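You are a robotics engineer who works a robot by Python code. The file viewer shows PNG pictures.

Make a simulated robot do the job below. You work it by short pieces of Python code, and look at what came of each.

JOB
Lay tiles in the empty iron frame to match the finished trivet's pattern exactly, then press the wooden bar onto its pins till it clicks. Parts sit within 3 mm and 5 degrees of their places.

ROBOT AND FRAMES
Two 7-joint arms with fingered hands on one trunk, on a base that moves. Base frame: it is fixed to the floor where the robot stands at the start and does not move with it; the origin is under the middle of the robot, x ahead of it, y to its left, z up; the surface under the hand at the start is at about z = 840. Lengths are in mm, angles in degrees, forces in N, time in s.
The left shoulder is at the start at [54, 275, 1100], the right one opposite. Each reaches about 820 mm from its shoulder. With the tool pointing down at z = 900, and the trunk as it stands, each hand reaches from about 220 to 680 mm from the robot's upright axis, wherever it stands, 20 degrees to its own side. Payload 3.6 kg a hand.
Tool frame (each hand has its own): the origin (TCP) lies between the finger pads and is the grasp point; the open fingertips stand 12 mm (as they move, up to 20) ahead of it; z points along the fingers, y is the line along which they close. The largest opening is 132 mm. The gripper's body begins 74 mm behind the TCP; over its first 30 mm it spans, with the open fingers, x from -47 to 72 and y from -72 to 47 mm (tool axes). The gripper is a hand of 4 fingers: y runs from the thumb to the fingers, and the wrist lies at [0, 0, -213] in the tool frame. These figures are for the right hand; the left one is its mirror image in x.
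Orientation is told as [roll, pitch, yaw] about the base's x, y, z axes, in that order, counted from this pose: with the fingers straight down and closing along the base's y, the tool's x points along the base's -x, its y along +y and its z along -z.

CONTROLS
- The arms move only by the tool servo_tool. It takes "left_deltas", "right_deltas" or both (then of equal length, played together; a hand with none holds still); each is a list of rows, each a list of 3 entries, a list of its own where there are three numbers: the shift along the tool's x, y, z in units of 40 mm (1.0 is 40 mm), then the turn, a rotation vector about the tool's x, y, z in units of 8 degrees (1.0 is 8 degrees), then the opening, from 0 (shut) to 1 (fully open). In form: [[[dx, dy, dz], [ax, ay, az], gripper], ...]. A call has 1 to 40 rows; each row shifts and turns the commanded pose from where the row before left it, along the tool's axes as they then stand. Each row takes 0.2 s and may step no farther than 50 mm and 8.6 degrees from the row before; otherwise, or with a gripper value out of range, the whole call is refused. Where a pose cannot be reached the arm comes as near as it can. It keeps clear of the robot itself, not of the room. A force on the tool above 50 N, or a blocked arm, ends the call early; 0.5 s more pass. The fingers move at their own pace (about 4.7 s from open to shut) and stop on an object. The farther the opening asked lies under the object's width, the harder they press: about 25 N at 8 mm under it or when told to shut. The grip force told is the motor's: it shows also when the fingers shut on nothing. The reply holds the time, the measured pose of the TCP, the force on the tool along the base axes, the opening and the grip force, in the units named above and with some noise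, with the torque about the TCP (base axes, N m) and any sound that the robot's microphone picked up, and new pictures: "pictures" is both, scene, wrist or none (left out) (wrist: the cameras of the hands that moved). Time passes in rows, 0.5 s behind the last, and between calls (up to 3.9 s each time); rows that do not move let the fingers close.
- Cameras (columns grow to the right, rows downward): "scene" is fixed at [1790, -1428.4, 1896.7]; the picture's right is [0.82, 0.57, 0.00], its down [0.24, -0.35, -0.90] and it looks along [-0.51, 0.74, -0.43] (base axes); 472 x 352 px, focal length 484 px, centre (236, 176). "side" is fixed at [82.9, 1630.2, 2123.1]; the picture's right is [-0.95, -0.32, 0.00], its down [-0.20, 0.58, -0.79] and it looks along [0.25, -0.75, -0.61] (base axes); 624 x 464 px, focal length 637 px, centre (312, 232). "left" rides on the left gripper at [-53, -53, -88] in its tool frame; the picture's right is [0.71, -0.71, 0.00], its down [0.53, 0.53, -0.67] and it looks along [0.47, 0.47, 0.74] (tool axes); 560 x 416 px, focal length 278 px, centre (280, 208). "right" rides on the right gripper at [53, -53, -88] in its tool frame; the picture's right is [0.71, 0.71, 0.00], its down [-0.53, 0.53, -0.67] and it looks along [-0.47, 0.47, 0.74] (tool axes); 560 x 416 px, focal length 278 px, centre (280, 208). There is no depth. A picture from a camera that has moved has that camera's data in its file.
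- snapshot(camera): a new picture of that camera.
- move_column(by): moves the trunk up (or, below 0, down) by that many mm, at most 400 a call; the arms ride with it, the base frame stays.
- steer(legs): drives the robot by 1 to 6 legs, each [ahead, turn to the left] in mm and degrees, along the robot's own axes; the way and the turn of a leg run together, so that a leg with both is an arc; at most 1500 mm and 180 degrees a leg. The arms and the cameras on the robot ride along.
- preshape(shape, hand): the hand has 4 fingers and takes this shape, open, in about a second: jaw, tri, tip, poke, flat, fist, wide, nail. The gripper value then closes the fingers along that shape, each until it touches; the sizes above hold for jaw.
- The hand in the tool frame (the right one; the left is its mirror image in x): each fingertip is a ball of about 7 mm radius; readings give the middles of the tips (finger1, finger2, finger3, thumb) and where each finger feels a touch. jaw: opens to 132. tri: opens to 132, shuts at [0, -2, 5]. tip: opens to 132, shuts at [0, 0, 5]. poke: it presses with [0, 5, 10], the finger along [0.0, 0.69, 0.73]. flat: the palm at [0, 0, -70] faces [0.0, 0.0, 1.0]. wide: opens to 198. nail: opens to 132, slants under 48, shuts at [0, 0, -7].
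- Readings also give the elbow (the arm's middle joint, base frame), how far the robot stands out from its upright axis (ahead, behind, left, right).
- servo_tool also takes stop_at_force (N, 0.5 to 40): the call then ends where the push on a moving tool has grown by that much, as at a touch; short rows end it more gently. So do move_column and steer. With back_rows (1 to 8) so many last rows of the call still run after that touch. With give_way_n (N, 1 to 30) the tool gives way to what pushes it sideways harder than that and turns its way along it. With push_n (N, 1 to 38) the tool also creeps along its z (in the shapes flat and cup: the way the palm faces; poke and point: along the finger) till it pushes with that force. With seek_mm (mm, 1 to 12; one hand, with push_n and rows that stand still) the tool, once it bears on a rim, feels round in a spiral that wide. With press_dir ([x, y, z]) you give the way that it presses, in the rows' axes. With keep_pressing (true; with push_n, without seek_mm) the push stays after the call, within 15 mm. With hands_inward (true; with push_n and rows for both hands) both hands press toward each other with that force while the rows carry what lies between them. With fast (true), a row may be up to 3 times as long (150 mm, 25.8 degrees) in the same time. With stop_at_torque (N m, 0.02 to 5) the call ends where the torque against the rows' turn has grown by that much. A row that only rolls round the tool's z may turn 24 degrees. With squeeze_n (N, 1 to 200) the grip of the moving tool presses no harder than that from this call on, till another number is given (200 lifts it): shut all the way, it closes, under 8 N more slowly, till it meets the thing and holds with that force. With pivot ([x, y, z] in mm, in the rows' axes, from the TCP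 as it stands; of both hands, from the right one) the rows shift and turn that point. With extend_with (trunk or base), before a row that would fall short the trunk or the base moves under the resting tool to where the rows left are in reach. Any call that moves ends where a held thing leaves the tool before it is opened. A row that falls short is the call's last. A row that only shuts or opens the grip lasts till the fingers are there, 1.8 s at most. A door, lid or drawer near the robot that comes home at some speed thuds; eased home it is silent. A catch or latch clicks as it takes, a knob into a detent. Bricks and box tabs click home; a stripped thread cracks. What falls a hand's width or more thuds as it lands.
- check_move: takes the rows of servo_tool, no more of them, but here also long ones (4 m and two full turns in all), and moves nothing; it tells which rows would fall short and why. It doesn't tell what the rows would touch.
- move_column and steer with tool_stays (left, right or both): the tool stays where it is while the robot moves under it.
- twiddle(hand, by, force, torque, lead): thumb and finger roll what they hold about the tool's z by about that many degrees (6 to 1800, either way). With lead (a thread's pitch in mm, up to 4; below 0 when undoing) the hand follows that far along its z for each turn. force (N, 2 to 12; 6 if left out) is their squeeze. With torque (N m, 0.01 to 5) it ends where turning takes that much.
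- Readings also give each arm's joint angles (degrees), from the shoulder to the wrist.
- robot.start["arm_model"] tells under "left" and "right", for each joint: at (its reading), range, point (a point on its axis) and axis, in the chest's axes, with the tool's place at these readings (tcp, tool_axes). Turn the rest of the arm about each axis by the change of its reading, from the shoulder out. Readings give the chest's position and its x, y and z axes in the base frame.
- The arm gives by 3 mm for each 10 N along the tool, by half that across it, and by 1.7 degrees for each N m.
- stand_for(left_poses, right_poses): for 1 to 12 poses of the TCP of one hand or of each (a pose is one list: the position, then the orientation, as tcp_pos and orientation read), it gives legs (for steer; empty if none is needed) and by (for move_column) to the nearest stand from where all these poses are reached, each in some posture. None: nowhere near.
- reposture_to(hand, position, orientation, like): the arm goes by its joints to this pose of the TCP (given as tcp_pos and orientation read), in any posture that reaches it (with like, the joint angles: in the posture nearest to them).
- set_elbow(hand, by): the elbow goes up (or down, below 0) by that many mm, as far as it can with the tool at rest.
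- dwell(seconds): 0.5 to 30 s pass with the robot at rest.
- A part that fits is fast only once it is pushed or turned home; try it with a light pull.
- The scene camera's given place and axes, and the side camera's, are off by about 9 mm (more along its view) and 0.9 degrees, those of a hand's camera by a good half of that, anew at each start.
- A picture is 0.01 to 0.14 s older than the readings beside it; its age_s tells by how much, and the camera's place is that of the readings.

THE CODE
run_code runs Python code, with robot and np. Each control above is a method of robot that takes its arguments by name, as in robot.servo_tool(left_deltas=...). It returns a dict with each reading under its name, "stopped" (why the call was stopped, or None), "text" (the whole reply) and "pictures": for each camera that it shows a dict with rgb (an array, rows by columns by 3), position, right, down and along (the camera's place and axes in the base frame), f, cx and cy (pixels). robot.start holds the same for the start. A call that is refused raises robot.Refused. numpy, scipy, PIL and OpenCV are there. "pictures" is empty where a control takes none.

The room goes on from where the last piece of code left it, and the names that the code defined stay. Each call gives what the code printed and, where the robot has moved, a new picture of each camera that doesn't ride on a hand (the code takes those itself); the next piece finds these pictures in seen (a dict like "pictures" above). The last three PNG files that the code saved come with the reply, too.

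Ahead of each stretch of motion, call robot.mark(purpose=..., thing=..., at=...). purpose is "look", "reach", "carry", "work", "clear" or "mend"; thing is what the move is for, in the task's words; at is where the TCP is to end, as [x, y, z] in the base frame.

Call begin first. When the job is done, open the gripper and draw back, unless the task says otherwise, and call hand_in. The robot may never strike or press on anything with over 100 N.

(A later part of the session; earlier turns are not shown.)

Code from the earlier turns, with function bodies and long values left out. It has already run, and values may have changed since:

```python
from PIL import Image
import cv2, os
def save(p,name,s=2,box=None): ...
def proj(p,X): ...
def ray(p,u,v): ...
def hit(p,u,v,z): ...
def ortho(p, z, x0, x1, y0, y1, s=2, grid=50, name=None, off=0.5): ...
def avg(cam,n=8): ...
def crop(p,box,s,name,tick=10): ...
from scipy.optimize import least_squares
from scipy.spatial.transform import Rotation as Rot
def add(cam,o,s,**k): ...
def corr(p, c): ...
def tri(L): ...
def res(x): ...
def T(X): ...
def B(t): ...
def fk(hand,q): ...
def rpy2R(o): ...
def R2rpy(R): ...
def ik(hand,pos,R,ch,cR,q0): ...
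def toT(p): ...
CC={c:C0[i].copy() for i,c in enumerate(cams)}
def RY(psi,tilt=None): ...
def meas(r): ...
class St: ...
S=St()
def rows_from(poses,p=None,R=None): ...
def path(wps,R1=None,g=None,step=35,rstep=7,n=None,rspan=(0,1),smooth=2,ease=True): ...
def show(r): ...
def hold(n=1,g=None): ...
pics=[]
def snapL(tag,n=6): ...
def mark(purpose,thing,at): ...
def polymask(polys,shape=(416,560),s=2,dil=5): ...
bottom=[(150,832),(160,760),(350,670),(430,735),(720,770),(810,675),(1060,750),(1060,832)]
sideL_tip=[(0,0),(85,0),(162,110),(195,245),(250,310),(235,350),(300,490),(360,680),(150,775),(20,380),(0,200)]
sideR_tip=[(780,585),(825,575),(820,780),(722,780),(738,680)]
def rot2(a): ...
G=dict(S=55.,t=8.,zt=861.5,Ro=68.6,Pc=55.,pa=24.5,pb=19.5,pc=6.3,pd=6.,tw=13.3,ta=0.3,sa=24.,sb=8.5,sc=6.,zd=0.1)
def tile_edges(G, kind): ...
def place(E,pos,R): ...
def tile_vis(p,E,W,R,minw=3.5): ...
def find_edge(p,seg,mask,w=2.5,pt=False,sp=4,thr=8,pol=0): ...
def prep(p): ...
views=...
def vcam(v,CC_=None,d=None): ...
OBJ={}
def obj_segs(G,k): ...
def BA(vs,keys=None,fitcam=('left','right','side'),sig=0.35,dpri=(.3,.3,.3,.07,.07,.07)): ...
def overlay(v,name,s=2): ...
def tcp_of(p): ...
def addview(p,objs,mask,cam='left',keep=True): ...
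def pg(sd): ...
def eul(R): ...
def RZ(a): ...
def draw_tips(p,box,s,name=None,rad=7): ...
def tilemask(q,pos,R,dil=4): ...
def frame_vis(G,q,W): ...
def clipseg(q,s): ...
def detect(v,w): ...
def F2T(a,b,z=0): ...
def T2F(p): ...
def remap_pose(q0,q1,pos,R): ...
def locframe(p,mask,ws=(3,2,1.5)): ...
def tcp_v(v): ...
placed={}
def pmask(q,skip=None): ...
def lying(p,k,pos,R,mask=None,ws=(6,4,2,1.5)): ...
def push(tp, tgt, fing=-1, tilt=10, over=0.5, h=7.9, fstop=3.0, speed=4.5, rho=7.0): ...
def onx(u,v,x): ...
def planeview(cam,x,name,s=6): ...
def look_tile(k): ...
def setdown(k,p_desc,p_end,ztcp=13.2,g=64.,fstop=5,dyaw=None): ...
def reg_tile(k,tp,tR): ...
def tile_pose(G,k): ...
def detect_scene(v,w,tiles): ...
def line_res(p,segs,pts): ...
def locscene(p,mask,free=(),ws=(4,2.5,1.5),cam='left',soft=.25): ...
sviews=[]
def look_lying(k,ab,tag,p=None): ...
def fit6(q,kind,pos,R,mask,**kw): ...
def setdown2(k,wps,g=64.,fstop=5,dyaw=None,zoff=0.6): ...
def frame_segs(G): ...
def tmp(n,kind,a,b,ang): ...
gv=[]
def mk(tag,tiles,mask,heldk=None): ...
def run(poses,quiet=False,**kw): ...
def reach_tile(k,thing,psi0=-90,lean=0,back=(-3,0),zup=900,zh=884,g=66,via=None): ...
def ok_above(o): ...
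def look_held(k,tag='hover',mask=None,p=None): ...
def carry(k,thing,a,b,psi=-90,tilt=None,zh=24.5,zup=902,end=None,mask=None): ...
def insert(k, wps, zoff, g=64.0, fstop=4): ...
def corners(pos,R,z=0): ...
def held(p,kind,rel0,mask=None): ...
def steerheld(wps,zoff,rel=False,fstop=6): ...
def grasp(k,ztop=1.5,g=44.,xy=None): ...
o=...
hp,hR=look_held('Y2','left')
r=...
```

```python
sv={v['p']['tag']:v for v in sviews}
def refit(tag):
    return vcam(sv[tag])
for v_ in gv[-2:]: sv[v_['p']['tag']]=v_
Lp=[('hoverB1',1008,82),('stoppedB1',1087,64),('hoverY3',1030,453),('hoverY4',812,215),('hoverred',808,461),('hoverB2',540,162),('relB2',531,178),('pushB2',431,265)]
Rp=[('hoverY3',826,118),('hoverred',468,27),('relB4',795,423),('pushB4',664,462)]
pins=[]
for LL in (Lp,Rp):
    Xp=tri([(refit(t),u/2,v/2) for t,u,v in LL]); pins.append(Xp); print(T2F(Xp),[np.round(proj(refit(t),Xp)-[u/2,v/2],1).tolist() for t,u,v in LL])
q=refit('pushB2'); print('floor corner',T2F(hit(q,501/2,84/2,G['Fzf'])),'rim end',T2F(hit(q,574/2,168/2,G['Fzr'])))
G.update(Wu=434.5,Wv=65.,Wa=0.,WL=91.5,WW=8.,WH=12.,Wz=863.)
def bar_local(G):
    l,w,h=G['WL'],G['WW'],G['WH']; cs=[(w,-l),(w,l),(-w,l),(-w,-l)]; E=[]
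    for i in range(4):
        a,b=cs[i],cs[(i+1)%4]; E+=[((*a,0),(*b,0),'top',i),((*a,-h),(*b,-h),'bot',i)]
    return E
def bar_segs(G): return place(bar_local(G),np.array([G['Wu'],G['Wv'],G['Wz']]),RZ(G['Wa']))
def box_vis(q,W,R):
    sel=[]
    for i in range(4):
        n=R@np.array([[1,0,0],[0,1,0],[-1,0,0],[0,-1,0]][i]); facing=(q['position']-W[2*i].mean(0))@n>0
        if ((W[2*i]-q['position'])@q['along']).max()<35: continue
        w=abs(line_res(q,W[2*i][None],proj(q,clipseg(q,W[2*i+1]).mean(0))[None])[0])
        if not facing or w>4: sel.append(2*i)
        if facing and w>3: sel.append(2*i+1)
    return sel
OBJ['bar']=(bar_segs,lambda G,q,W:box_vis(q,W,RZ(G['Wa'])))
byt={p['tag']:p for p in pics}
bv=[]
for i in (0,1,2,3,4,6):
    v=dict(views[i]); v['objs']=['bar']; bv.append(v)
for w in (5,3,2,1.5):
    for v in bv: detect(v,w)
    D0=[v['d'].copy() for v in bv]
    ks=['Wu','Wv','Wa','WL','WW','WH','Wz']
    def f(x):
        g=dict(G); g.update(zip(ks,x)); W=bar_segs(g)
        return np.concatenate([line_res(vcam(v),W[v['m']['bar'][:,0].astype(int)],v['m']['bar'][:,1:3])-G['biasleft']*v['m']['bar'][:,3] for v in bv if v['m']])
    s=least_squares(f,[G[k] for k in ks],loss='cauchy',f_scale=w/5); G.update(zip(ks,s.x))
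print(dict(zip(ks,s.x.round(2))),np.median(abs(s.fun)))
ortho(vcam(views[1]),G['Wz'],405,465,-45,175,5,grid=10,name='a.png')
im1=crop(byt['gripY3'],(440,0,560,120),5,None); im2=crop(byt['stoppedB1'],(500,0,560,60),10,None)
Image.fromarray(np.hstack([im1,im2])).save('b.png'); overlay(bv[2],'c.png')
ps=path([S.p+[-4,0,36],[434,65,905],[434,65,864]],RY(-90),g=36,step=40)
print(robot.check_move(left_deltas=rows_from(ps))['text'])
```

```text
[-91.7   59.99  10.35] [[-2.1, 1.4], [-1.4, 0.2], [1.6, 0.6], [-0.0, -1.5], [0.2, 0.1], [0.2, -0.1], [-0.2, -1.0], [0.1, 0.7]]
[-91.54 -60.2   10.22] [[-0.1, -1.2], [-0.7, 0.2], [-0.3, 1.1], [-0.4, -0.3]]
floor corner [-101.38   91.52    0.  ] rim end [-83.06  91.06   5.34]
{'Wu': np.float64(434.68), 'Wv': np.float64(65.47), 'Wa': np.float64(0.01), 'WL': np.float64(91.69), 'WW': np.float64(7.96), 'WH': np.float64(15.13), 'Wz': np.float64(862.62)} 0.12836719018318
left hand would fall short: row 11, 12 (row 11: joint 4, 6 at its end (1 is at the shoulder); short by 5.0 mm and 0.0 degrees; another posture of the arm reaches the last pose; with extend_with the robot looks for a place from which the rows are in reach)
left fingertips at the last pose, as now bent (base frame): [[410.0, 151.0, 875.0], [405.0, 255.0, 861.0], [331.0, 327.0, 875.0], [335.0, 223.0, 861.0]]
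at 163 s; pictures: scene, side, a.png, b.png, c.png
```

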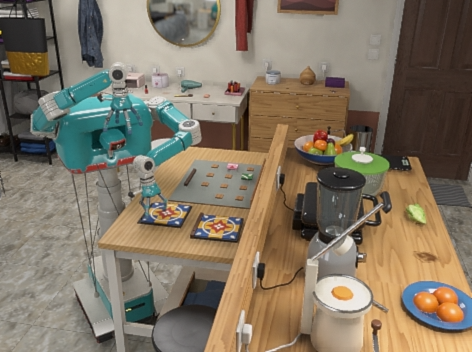

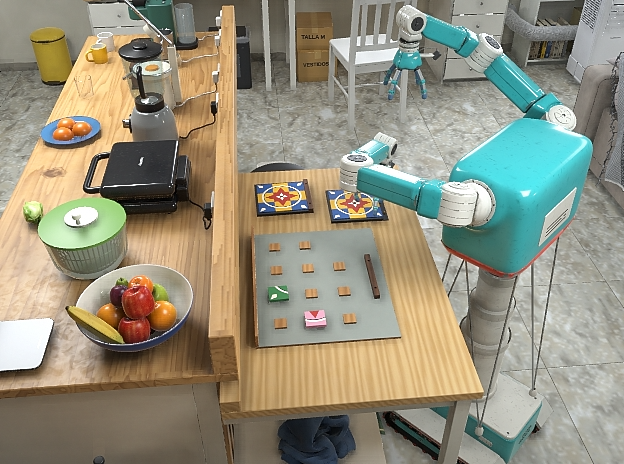

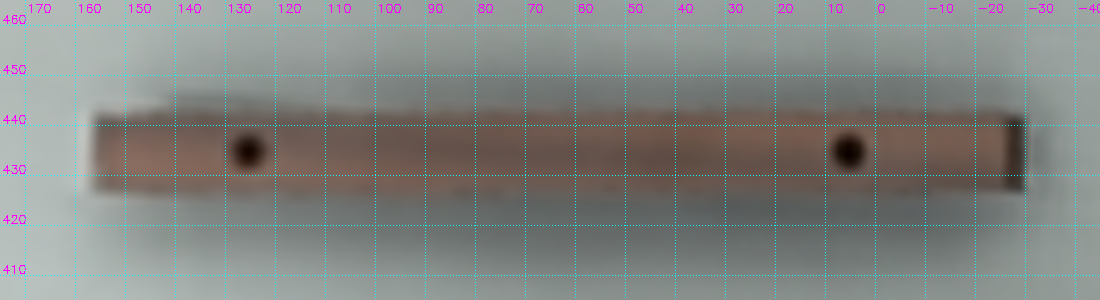

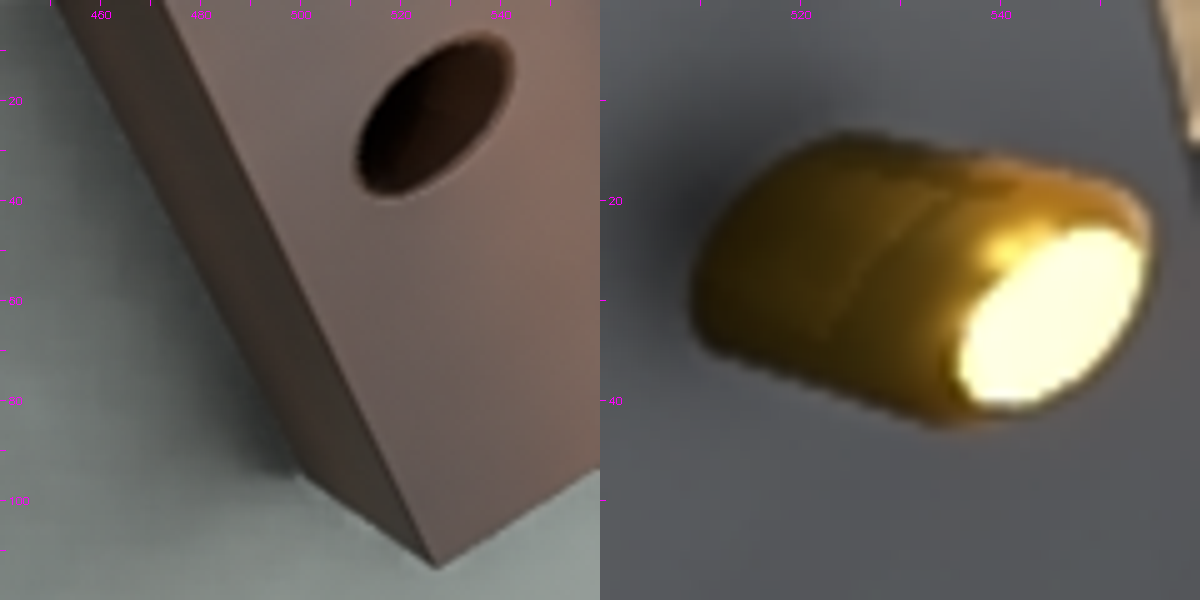

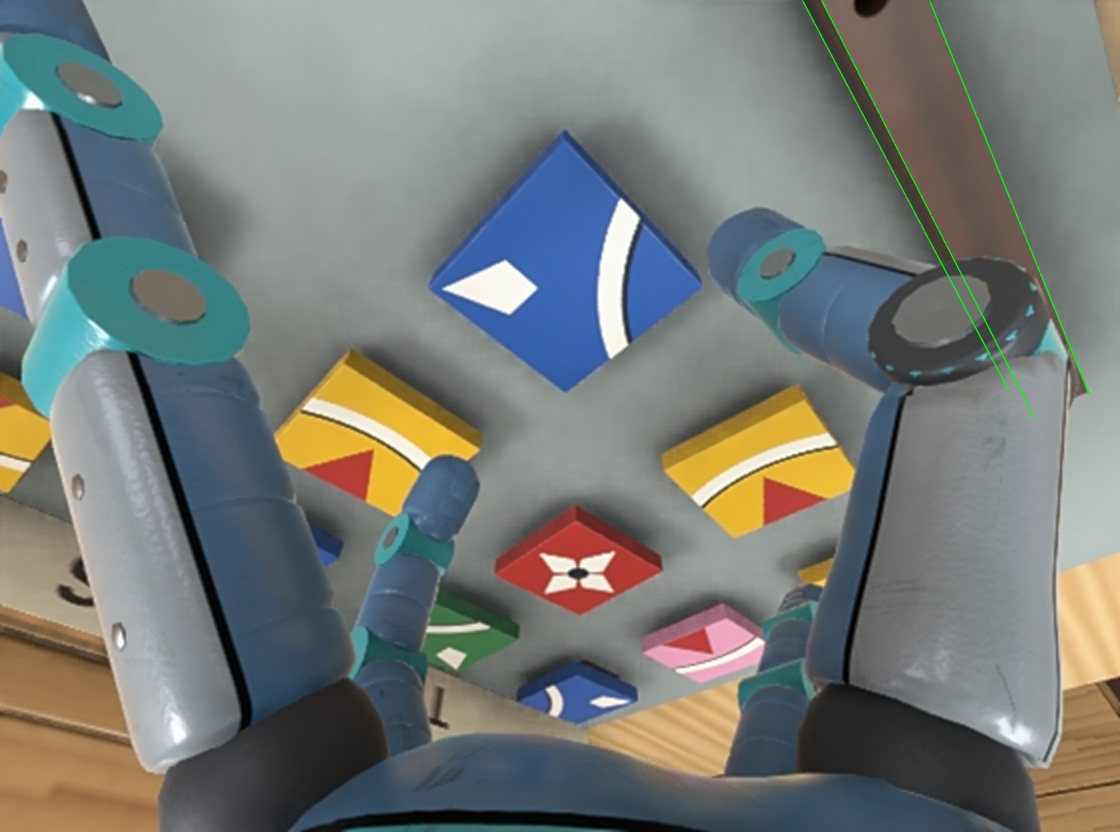

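```python
mark('clear','yellow edge tile',S.p+[-4,0,8])
r=run([(S.p+[-3,0,1],S.R,S.g),(S.p+[-4,0,10],S.R,S.g)])
mark('reach','wooden bar',[434.7,65.5,864])
a0=meas(r)[0]; r=robot.move_column(by=60); S.r=r; a1=meas(r)[0]; print(a1-a0,r['stopped'],r['chest position'],R2rpy(meas(r)[1]))
S.p=S.p+[0,0,60]
ps=path([[433.5,65,925],[433.5,65,895]],RY(-90),g=32,step=38); ps+=[ps[-1]]
c=robot.check_move(left_deltas=rows_from(ps+[(np.array([433.5,65,863]),RY(-90),32)]))['text']; print(c)
if 'every row' in c:
    r=run(ps); print(r['left_fingertips']); p=snapL('abovebar'); save(p,'l.png')
    pr=toT(avg('right',10)); ortho(corr(pr,CC['right']),G['Fzf']+8.3,310,790,-480,-190,2.2,grid=0,name='c.png')
```

```text
t 163.3 tcp [ 375.7  -306.44  878.6 ] rpy [ 10.1  -0.2 -90. ] | cmd [ 374.03 -307.43  876.99] [ 10.     0.   -90.08] F [0.31 0.19 0.7 ] gap 63.2 grip 0.0 stop None
   tips [0.1, 37.7, 4.6] [0.7, -39.3, 5.7] q [85.4, 24.9, -83.1, 84.8, -101.1, 84.5, -53.9] {"left joints allow a turn about the tool's z of": [110.0, -240.0]}
[ 0.4  -1.06 58.6 ] None [13.3, 15.9, 1213.7] [ 10.1  -0.1 -90. ]
every row is in reach
left fingertips at the last pose, as now bent (base frame): [[409.0, 151.0, 874.0], [405.0, 254.0, 860.0], [331.0, 326.0, 874.0], [335.0, 223.0, 860.0]]
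t 169.0 tcp [436.44  65.34 897.5 ] rpy [  0.    0.1 -90.1] | cmd [433.5  65.  895. ] [  0.   0. -90.] F [-0.26 -0.32  0.8 ] gap 32.0 grip 0.1 stop None
   tips [0.1, 22.4, 5.4] [0.3, -22.9, 5.4] q [-1.9, 58.7, -11.9, 142.0, -120.8, 106.0, -82.2] {"left joints allow a turn about the tool's z of": [100.0, -260.0]}
[[-94.5, 0.0, -7.8], [0.1, 22.4, 5.4], [93.7, 0.0, -6.4], [0.3, -22.9, 5.4]]
at 169 s; pictures: scene, side, l.png, c.png
```

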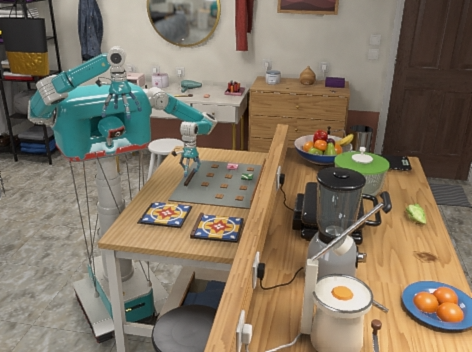

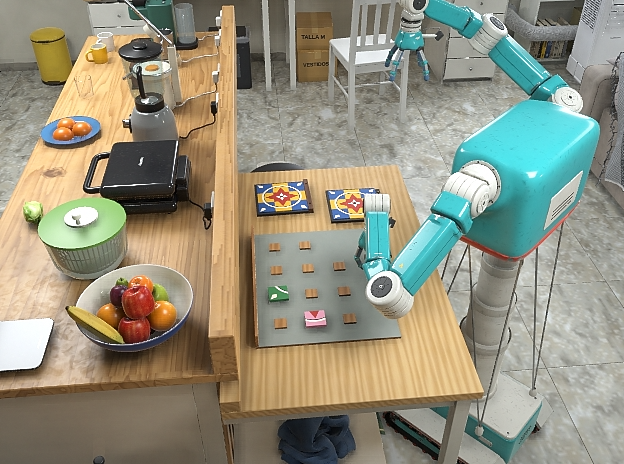

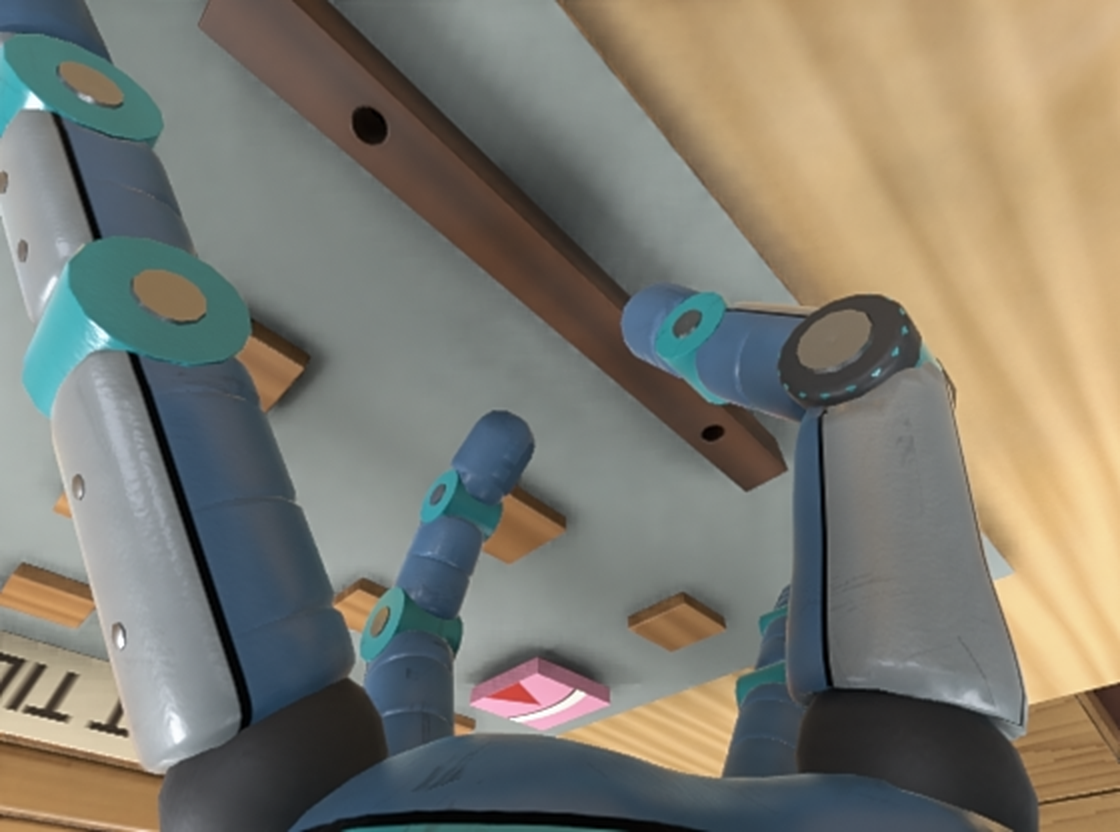

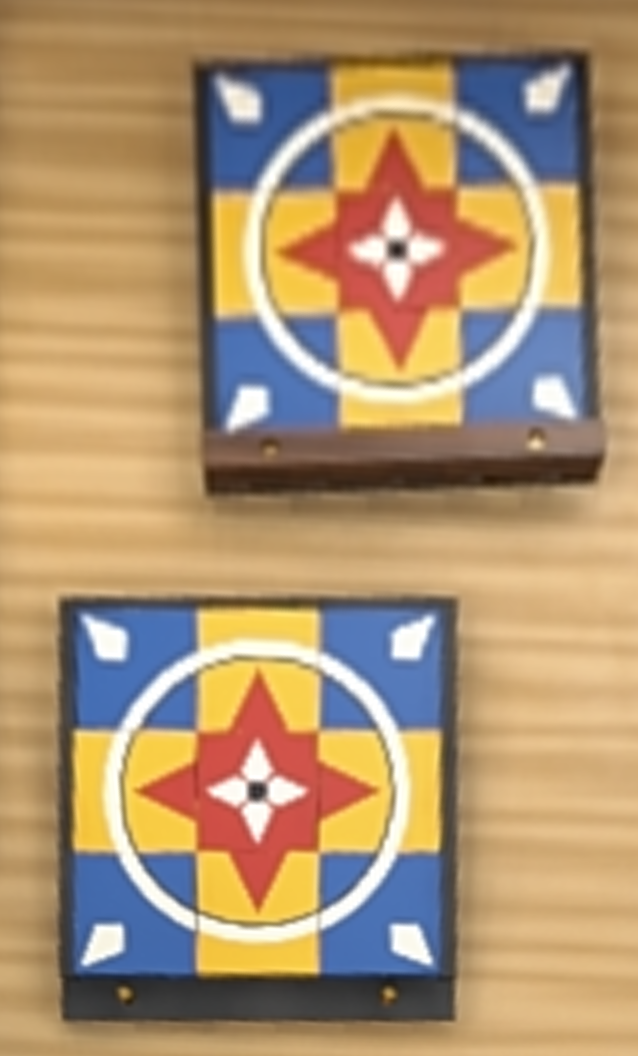

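```python
G.update(Whs=60.1,Whr=3.3,Whu=0.)
def bar_local(G):
    l,w,h=G['WL'],G['WW'],G['WH']; cs=[(w,-l),(w,l),(-w,l),(-w,-l)]; E=[]
    for i in range(4):
        a,b=cs[i],cs[(i+1)%4]; E+=[((*a,0),(*b,0),'top',i),((*a,-h),(*b,-h),'bot',i)]
    for sg in(-1,1):
        for a in range(0,360,20):
            m=np.array([G['Whu'],sg*G['Whs']])+G['Whr']*(rot2(a)@[1,0]); tg=rot2(a)@[0,.2]; E.append(((*(m-tg),0),(*(m+tg),0),'pt',-1))
    return E
M_b=polymask([bottom,sideL_tip,sideR_tip,[(600,320),(630,285),(720,288),(810,305),(830,292),(915,300),(958,390),(1030,735),(785,700),(785,425),(700,410),(640,375)],[(455,450),(490,400),(545,400),(545,470),(505,530),(465,620),(440,750),(375,750),(358,640),(420,500)]],dil=2)
def fitbar(q,pos,R,mask,ws=(6,4,2.5,1.5),free=(),name=None):
    prep(q)
    for w in ws:
        E=bar_local(G); W=place(E,pos,R); sel=box_vis(q,W,R)+list(range(8,len(E)))
        m=np.array([(j,*x) for j in sel for x in find_edge(q,clipseg(q,W[j]),mask,min(w,3) if j>=8 else w,j>=8,sp=3,thr=4,pol=0)])
        def mk(x): return dict(G,**{k:G[k]+d for k,d in zip(free,x[6:])}),pos+x[:3],Rot.from_rotvec(np.radians(x[3:6])).as_matrix()@R
        def f(x):
            g,a,Rr=mk(x); return np.r_[line_res(q,place(bar_local(g),a,Rr)[m[:,0].astype(int)],m[:,1:3])-G['biasleft']*m[:,3],x*.02]
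        s=least_squares(f,np.zeros(6+len(free)),loss='cauchy',f_scale=max(.3,w/5)); g,pos,R=mk(s.x); G.update(g)
    if name:
        im=cv2.resize(np.clip((q['rgb']/255)**.7*290,0,255).astype(np.uint8),None,fx=2,fy=2,interpolation=cv2.INTER_CUBIC); W=place(bar_local(G),pos,R)
        for j in set(m[:,0].astype(int)):
            a,b=np.round((proj(q,clipseg(q,W[j]))*2-.5)*16).astype(int); cv2.line(im,tuple(map(int,a)),tuple(map(int,b)),(0,255,0),1,cv2.LINE_AA,4)
        for x in m: im[int(x[2]*2),int(x[1]*2)]=(255,0,255)
        Image.fromarray(im).save(name)
    return pos,R,len(m),np.median(abs(s.fun[:len(m)]))
q=corr(prep(p),CC['left']); a,R=tcp_of(p)
h1=hit(q,369.5/2,125/2,862.6); h2=hit(q,712.5/2,433/2,862.6); print(h1,h2)
d=ray(q,560/2,234/2); X_=q['position']+d*((h1[0]-8)-q['position'][0])/d[0]; print('bottom',X_)
G['WH']=862.6-X_[2]
o=fitbar(q,(h1+h2)/2,np.eye(3),M_b,ws=(3,2,1.5),free=('WH','WW','WL','Whr'),name='a.png'); print(o[0],eul(o[1]),o[2:],{k:round(G[k],2) for k in('WH','WW','WL','Whr')},'tcp',a,'rel',o[0]-a)
```

```text
[433.53   4.04 862.6 ] [433.84 123.66 862.6 ]
bottom [425.53  50.   852.86]
[433.95  64.29 862.22] [-0.14 -0.62 -0.1 ] (307, np.float64(0.0439155733302512)) {'WH': np.float64(15.51), 'WW': np.float64(7.89), 'WL': np.float64(91.3), 'Whr': np.float64(3.5)} tcp [435.45  63.94 895.74] rel [ -1.5    0.35 -33.52]
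at 169 s; pictures: a.png
```

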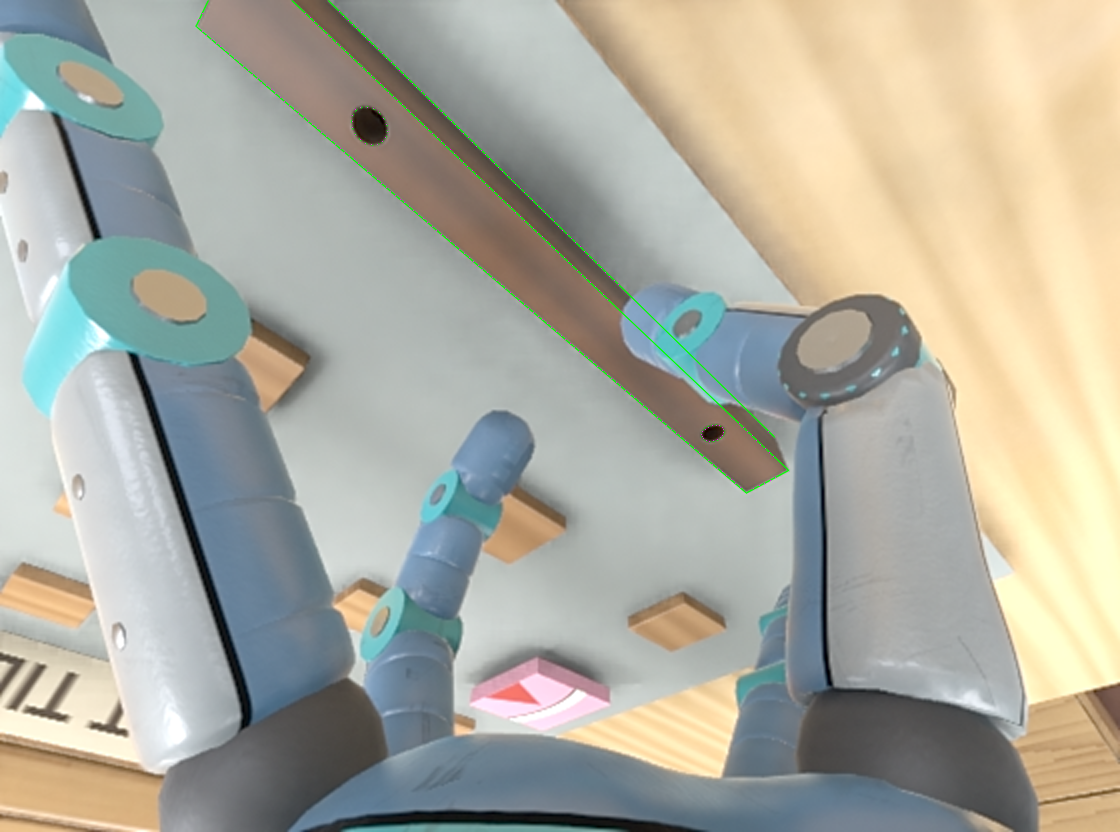

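```python
tg=S.p+[-2.0,-0.8,0]; tg[2]=862.0
r=run([(tg+[0,0,z],S.R,32) for z in (22,11,4,0,0)]+[(tg,S.R,4)]*2,squeeze_n=25); print(r['left_fingertips'])
p=snapL('gripbar'); save(p,'l.png'); q=corr(prep(p),CC['left']); a,R=tcp_of(p)
o=fitbar(q,a+R@[1.2,.8,.6],np.eye(3),M_b,name='a.png'); print(o[0],eul(o[1]),o[2:],'in tool',R.T@(o[0]-a))
```

```text
t 171.8 tcp [433.21  64.26 864.6 ] rpy [  0.1   0.  -90. ] | cmd [431.5  64.2 862. ] [  0.   0. -90.] F [ 0.15 -0.4   0.4 ] gap 11.4 grip 24.1 stop None
   tips [0.8, 10.1, 3.9] [-0.3, -12.1, 5.2] q [-2.9, 60.2, -18.7, 139.0, -125.8, 99.1, -82.5] {'left_mean force': [-0.09, 0.08, 0.09], 'left_touch': [[-89.7, -0.2, 0.2], [0.2, 7.1, 4.9], [90.8, -0.2, 1.1], [0.5, -9.2, 5.7]], 'right_mean force': [0.12, 0.09, 0.12], "left joints allow a turn about the tool's z of": [100.0, -270.0]}
[[-90.2, 0.0, -4.0], [0.8, 10.1, 3.9], [91.0, 0.0, -4.9], [-0.3, -12.1, 5.2]]
[433.43  65.18 863.39] [ 0.3  -1.18 -0.01] (359, np.float64(0.05504794619735254)) in tool [ 0.86 -0.09  0.12]
at 172 s; pictures: scene, side, l.png, a.png
```

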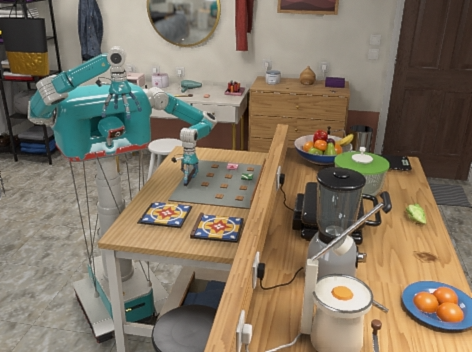

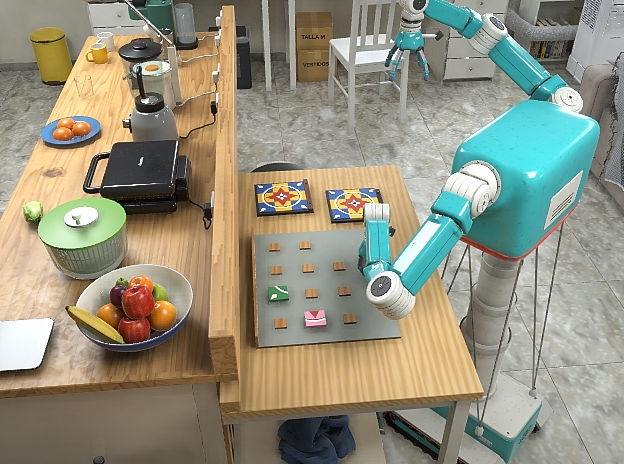

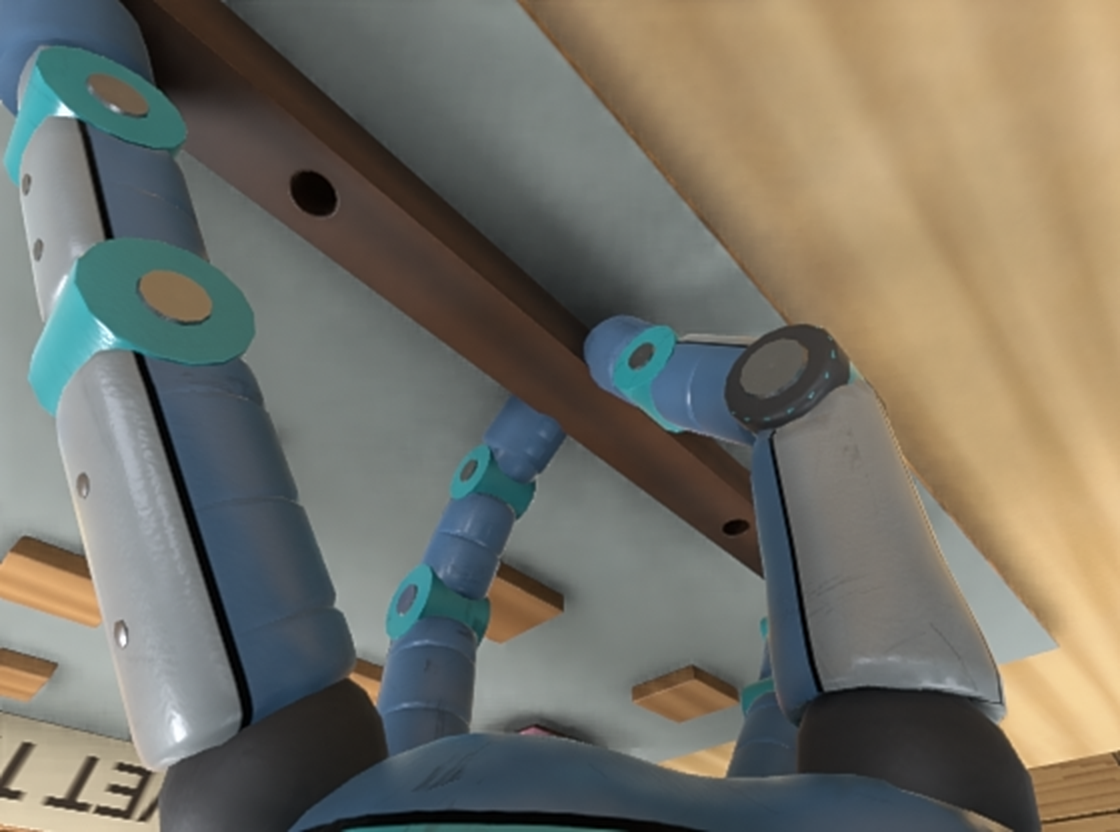

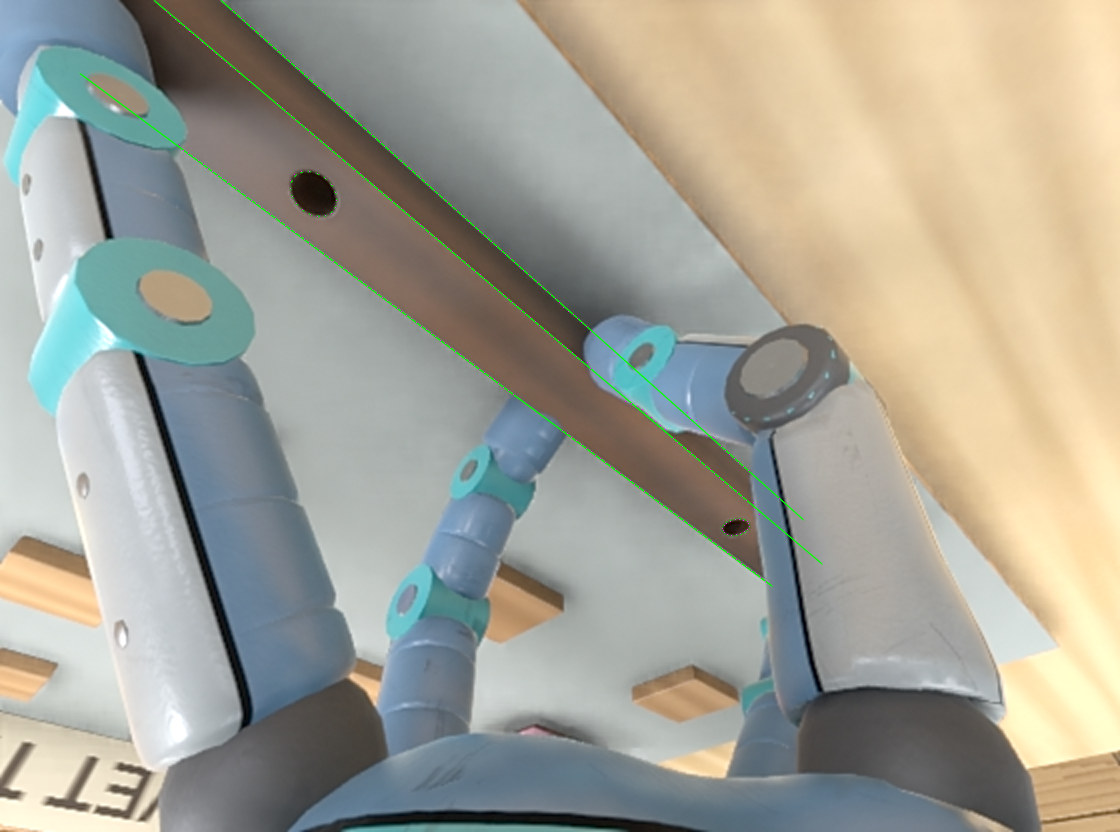

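```python
M_b=polymask([bottom,[(0,0),(135,0),(160,80),(192,135),(208,250),(260,315),(245,365),(302,495),(360,680),(150,775),(28,390),(0,170)],sideR_tip,[(582,350),(605,318),(680,322),(750,335),(780,322),(835,335),(885,405),(1008,725),(780,722),(750,450),(665,432),(600,390)],[(485,435),(510,392),(568,430),(538,485),(535,515),(492,600),(475,745),(380,745),(383,610),(450,480)]],dil=2)
def barmask(q,pos,R,dil=4):
    pts=np.array([[a,b,z] for a in(-8,8) for b in(-92,92) for z in(0,-15.5)])@R.T+pos
    return polymask([cv2.convexHull(proj(q,pts).astype(np.float32))[:,0]],s=1,dil=dil)
def look_bar(tag,mask=None,init=None,p=None):
    mask=M_b if mask is None else mask
    p=snapL(tag,10) if p is None else p; save(p,'l.png'); q=corr(prep(p),CC['left']); a,R=tcp_of(p)
    o=fitbar(q,*(init or (a+R@S.bin,R@S.bR)),mask,name='a.png'); print('bar in tool',R.T@(o[0]-a),o[2:])
    if init is None: S.bin,S.bR=R.T@(o[0]-a),R.T@o[1]
    v=locscene(p,mask|barmask(q,*o[:2]),soft=.15); S.v=v; bp,bR=remap_pose(q,vcam(v),*o[:2]); S.bp,S.bRw=bp,bR
    a=tcp_v(v)[0]; S.off=a-S.p
    print('bar F',T2F(bp),eul(bR),'tcpF',T2F(a),'off',S.off); S.holes=[bp+bR@[0,s*G['Whs'],-G['WH']] for s in(1,-1)]
    print('hole bottoms',[T2F(h) for h in S.holes])
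S.bin,S.bR=R.T@(o[0]-a),R.T@o[1]
e=F2T(-91.6,-0.9,G['Fzf']+32)-[1,0,.6]; mark('carry','wooden bar',F2T(-91.6,-0.9,G['Fzf']+21))
ps=path([[S.p[0],S.p[1]-3,900],[e[0],e[1],903],e],RY(-90.05),step=32); ps+=[ps[-1]]*2
c=robot.check_move(left_deltas=rows_from(ps))['text']; print(c)
if 'every row' in c:
    r=run(ps); print(r['left_fingertips']); look_bar('hoverbar')
```

```text
every row is in reach
left fingertips at the last pose, as now bent (base frame): [[471.0, -223.0, 883.0], [443.0, -137.0, 874.0], [397.0, -58.0, 884.0], [423.0, -146.0, 874.0]]
t 175.9 tcp [ 338.54 -306.18  878.5 ] rpy [  0.1   0.  -90.1] | cmd [ 336.73 -307.39  878.59] [  0.     0.   -90.05] F [ 0.08  0.18 -0.3 ] gap 10.5 grip 20.4 stop None
   tips [0.8, 11.0, 4.4] [-0.3, -12.1, 5.2] q [63.6, 16.1, -62.3, 78.7, -117.5, 93.1, -63.3] {'left_mean force': [0.03, 0.2, -0.62], 'left_touch': [[-90.9, 0.2, 0.8], [-0.3, 6.8, 4.8], [89.7, -0.3, 1.2], [0.0, -9.0, 5.2]], 'right_mean force': [0.35, 0.11, 0.06], "left joints allow a turn about the tool's z of": [110.0, -260.0]}
[[-90.2, 0.0, -4.0], [0.8, 11.0, 4.4], [90.4, 0.2, -3.8], [-0.3, -12.1, 5.2]]
bar in tool [0.8  0.2  0.65] (326, np.float64(0.08269674546994235))
scene fit 131 0.062 shift [-0.15 -0.49  0.32] [ 0.07  0.01 -0.04]
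   B3 56.4,-55.9,-90.4; Y1 56.0,-0.5,0.0; B1 56.2,54.9,-0.1; Y3 0.6,-55.8,-90.1; Y4 0.7,56.2,90.0; red 0.6,0.1,-0.2; B2 -54.8,56.0,90.0; B4 -54.9,-55.7,179.9; Y2 -54.6,-0.2,180.0
bar F [-90.92  -0.75  30.36] [ 0.23 -0.67  0.13] tcpF [-91.12  -1.55  31.01] off [ 1.48 -0.65 -0.39]
hole bottoms [array([-90.93,  59.42,  15.1 ]), array([-90.54, -60.78,  14.61])]
at 176 s; pictures: scene, side, l.png, a.png
```

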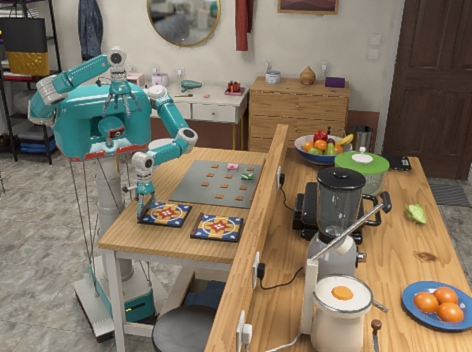

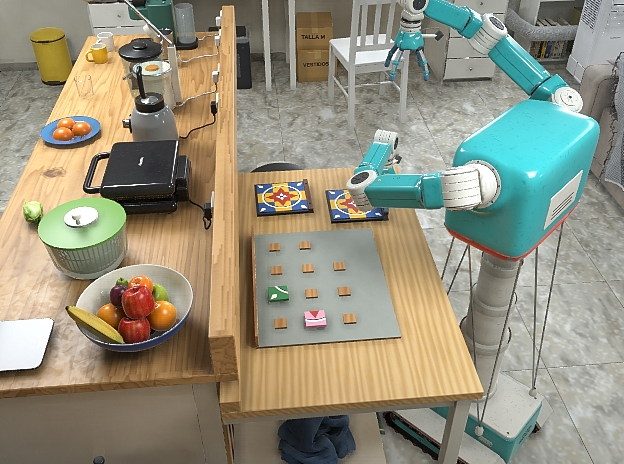

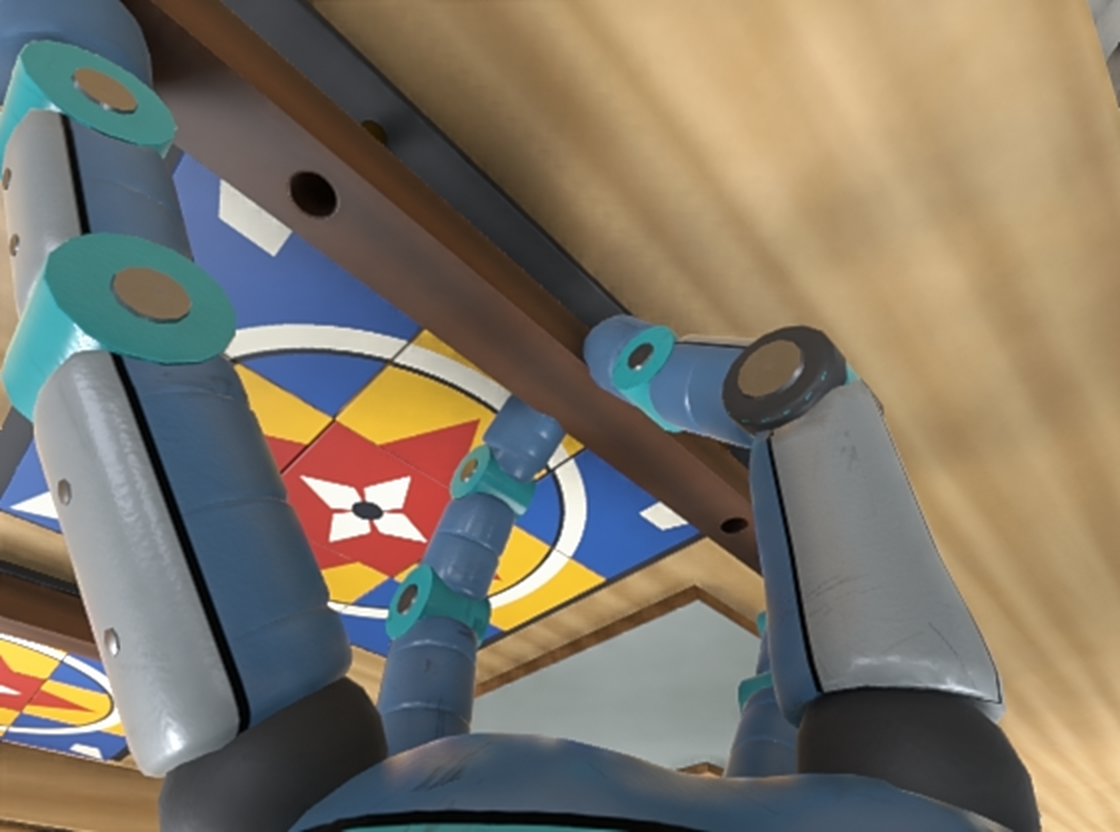

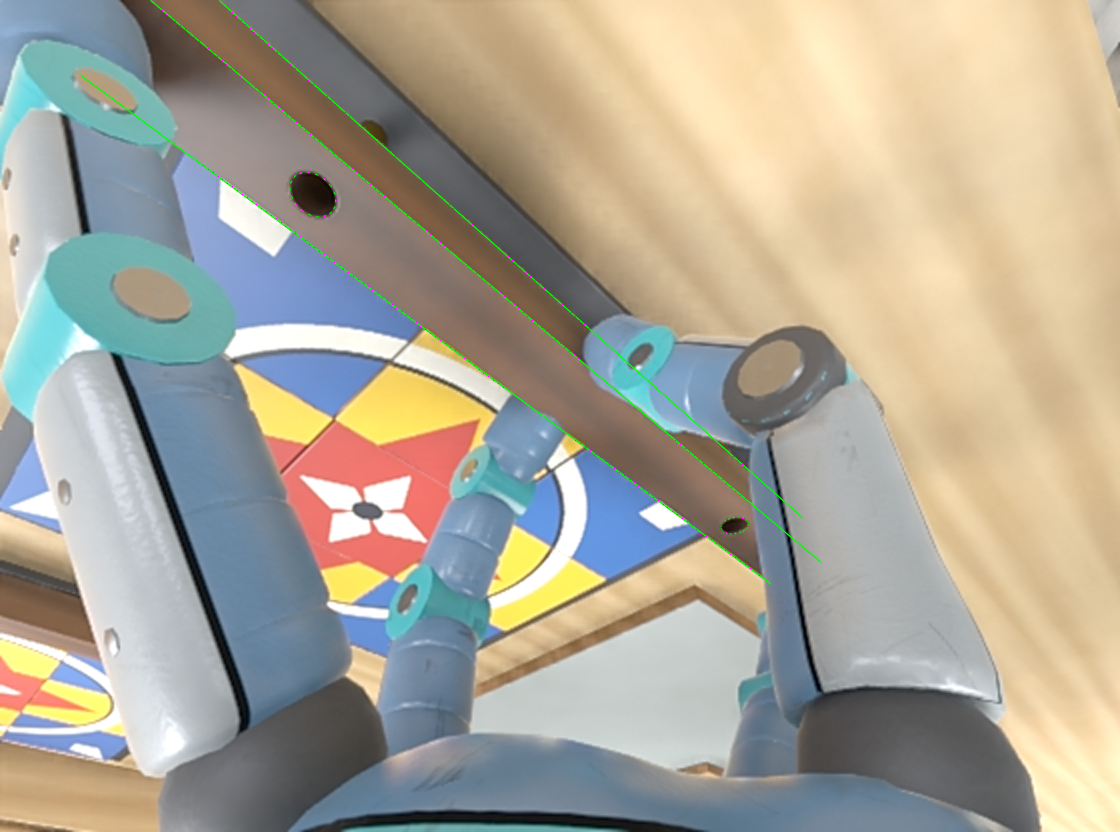

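```python
p1=S.p+[-0.9,0.6,0]; R1=RZ(-0.18)@S.R
r=run([(p1+[0,0,-2],R1,4),(p1+[0,0,-3.3],R1,4),(p1+[0,0,-3.3],R1,4)],stop_at_force=4); look_bar('nearpins')
err=np.array([T2F(h)[:2] for h in S.holes])-[[-91.6,60.05],[-91.6,-60.15]]; print(err)
if np.abs(err).max()<1.5 and not r['stopped']:
    d=-err.mean(0)*.8; zb=np.mean([T2F(h)[2] for h in S.holes]); p1=S.p+[d[0],d[1],-zb]
    r=run([(p1+[0,0,z],S.R,4) for z in (11,10,9,8,7,6,5,4.5,4.5)],stop_at_force=8); print(r['text'].split('right_tcp')[0][-600:])
    if r['stopped']: S.p=meas(r)[0]-[1,0,.3]
    look_bar('onpins')
```

```text
t 176.7 tcp [ 338.26 -307.04  876.  ] rpy [  0.    0.  -90.1] | cmd [ 335.83 -306.79  875.29] [  0.     0.   -90.23] F [-0.16 -0.36 -0.4 ] gap 10.5 grip 20.5 stop None
   tips [0.8, 11.0, 4.4] [-0.3, -12.1, 5.2] q [63.3, 16.0, -62.5, 78.6, -117.7, 92.8, -63.3] {'left_touch': [[-90.1, -0.1, 1.2], [-0.2, 7.0, 5.1], [89.9, 0.2, 0.9], [-0.8, -8.9, 5.4]], "left joints allow a turn about the tool's z of": [110.0, -260.0]}
bar in tool [0.8  0.21 0.68] (327, np.float64(0.08057979673866297))
scene fit 133 0.061 shift [-0.6  -0.05  0.62] [0.02 0.   0.01]
   B3 56.4,-55.9,-90.4; Y1 56.0,-0.5,0.0; B1 56.2,54.9,-0.1; Y3 0.6,-55.8,-90.1; Y4 0.7,56.1,90.0; red 0.6,0.2,-0.2; B2 -54.8,56.0,90.0; B4 -54.9,-55.7,179.9; Y2 -54.6,-0.2,180.0
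bar F [-91.56  -0.2   27.54] [ 0.27 -0.7   0.18] tcpF [-91.77  -1.    28.22] off [ 1.73 -0.7   0.12]
hole bottoms [array([-91.62,  59.97,  12.32]), array([-91.13, -60.22,  11.76])]
[[-0.02 -0.08]
 [ 0.47 -0.07]]
t 179.4 tcp [ 337.13 -305.66  868.9 ] rpy [  0.2   0.  -90.2] | cmd [ 335.65 -306.73  867.76] [  0.     0.   -90.23] F [-1.23 -1.75  1.  ] gap 10.6 grip 20.7 stop None
   tips [0.8, 11.0, 4.4] [-0.3, -12.1, 5.2] q [62.7, 15.9, -63.1, 78.4, -118.2, 92.0, -63.4] {'left_touch': [[-89.7, 0.4, 0.8], [0.2, 6.8, 5.8], [89.7, -0.1, 1.1], [0.1, -8.8, 4.5]], "left joints allow a turn about the tool's z of": [110.0, -260.0]}
t: 179.4
left_tcp_pos: [432.8, -140.6, 868.9]
left_orientation: [0.2, 0.0, -66.0]
left_contact_force: [-0.4, -2.1, 1.0]
left_wrist_torque: [-0.04, 0.01, -0.01]
left_finger_gap: 10.6
left_grasp_force: 20.7
left_shape: tip
left_fingertips: [[-90.2, 0.0, -4.0], [0.8, 11.0, 4.4], [90.4, 0.2, -3.8], [-0.3, -12.1, 5.2]]
left_touch: [[-89.7, 0.4, 0.8], [0.2, 6.8, 5.8], [89.7, -0.1, 1.1], [0.1, -8.8, 4.5]]
left_joint angles: [62.7, 15.9, -63.1, 78.4, -118.2, 92.0, -63.4]
left_elbow: [419.1, 151.8, 1085.7]

bar in tool [0.85 0.1  0.51] (324, np.float64(0.07647868509492148))
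scene fit 126 0.078 shift [-0.55  0.04  0.59] [ 0.   -0.04 -0.03]
   B3 56.3,-55.9,-90.4; Y1 56.0,-0.5,0.0; B1 56.2,54.9,-0.1; Y3 0.6,-55.6,-90.1; Y4 0.7,56.1,90.0; red 0.6,0.2,-0.1; B2 -54.8,56.0,90.0; B4 -54.8,-55.7,179.9; Y2 -54.5,-0.1,180.0
bar F [-92.32   0.88  20.33] [-0.14 -0.36 -0.08] tcpF [-92.42   0.04  20.84] off [1.26 0.28 0.27]
hole bottoms [array([-92.2 ,  60.94,   4.67]), array([-92.26, -59.26,   4.97])]
at 179 s; pictures: scene, side, l.png, a.png
```

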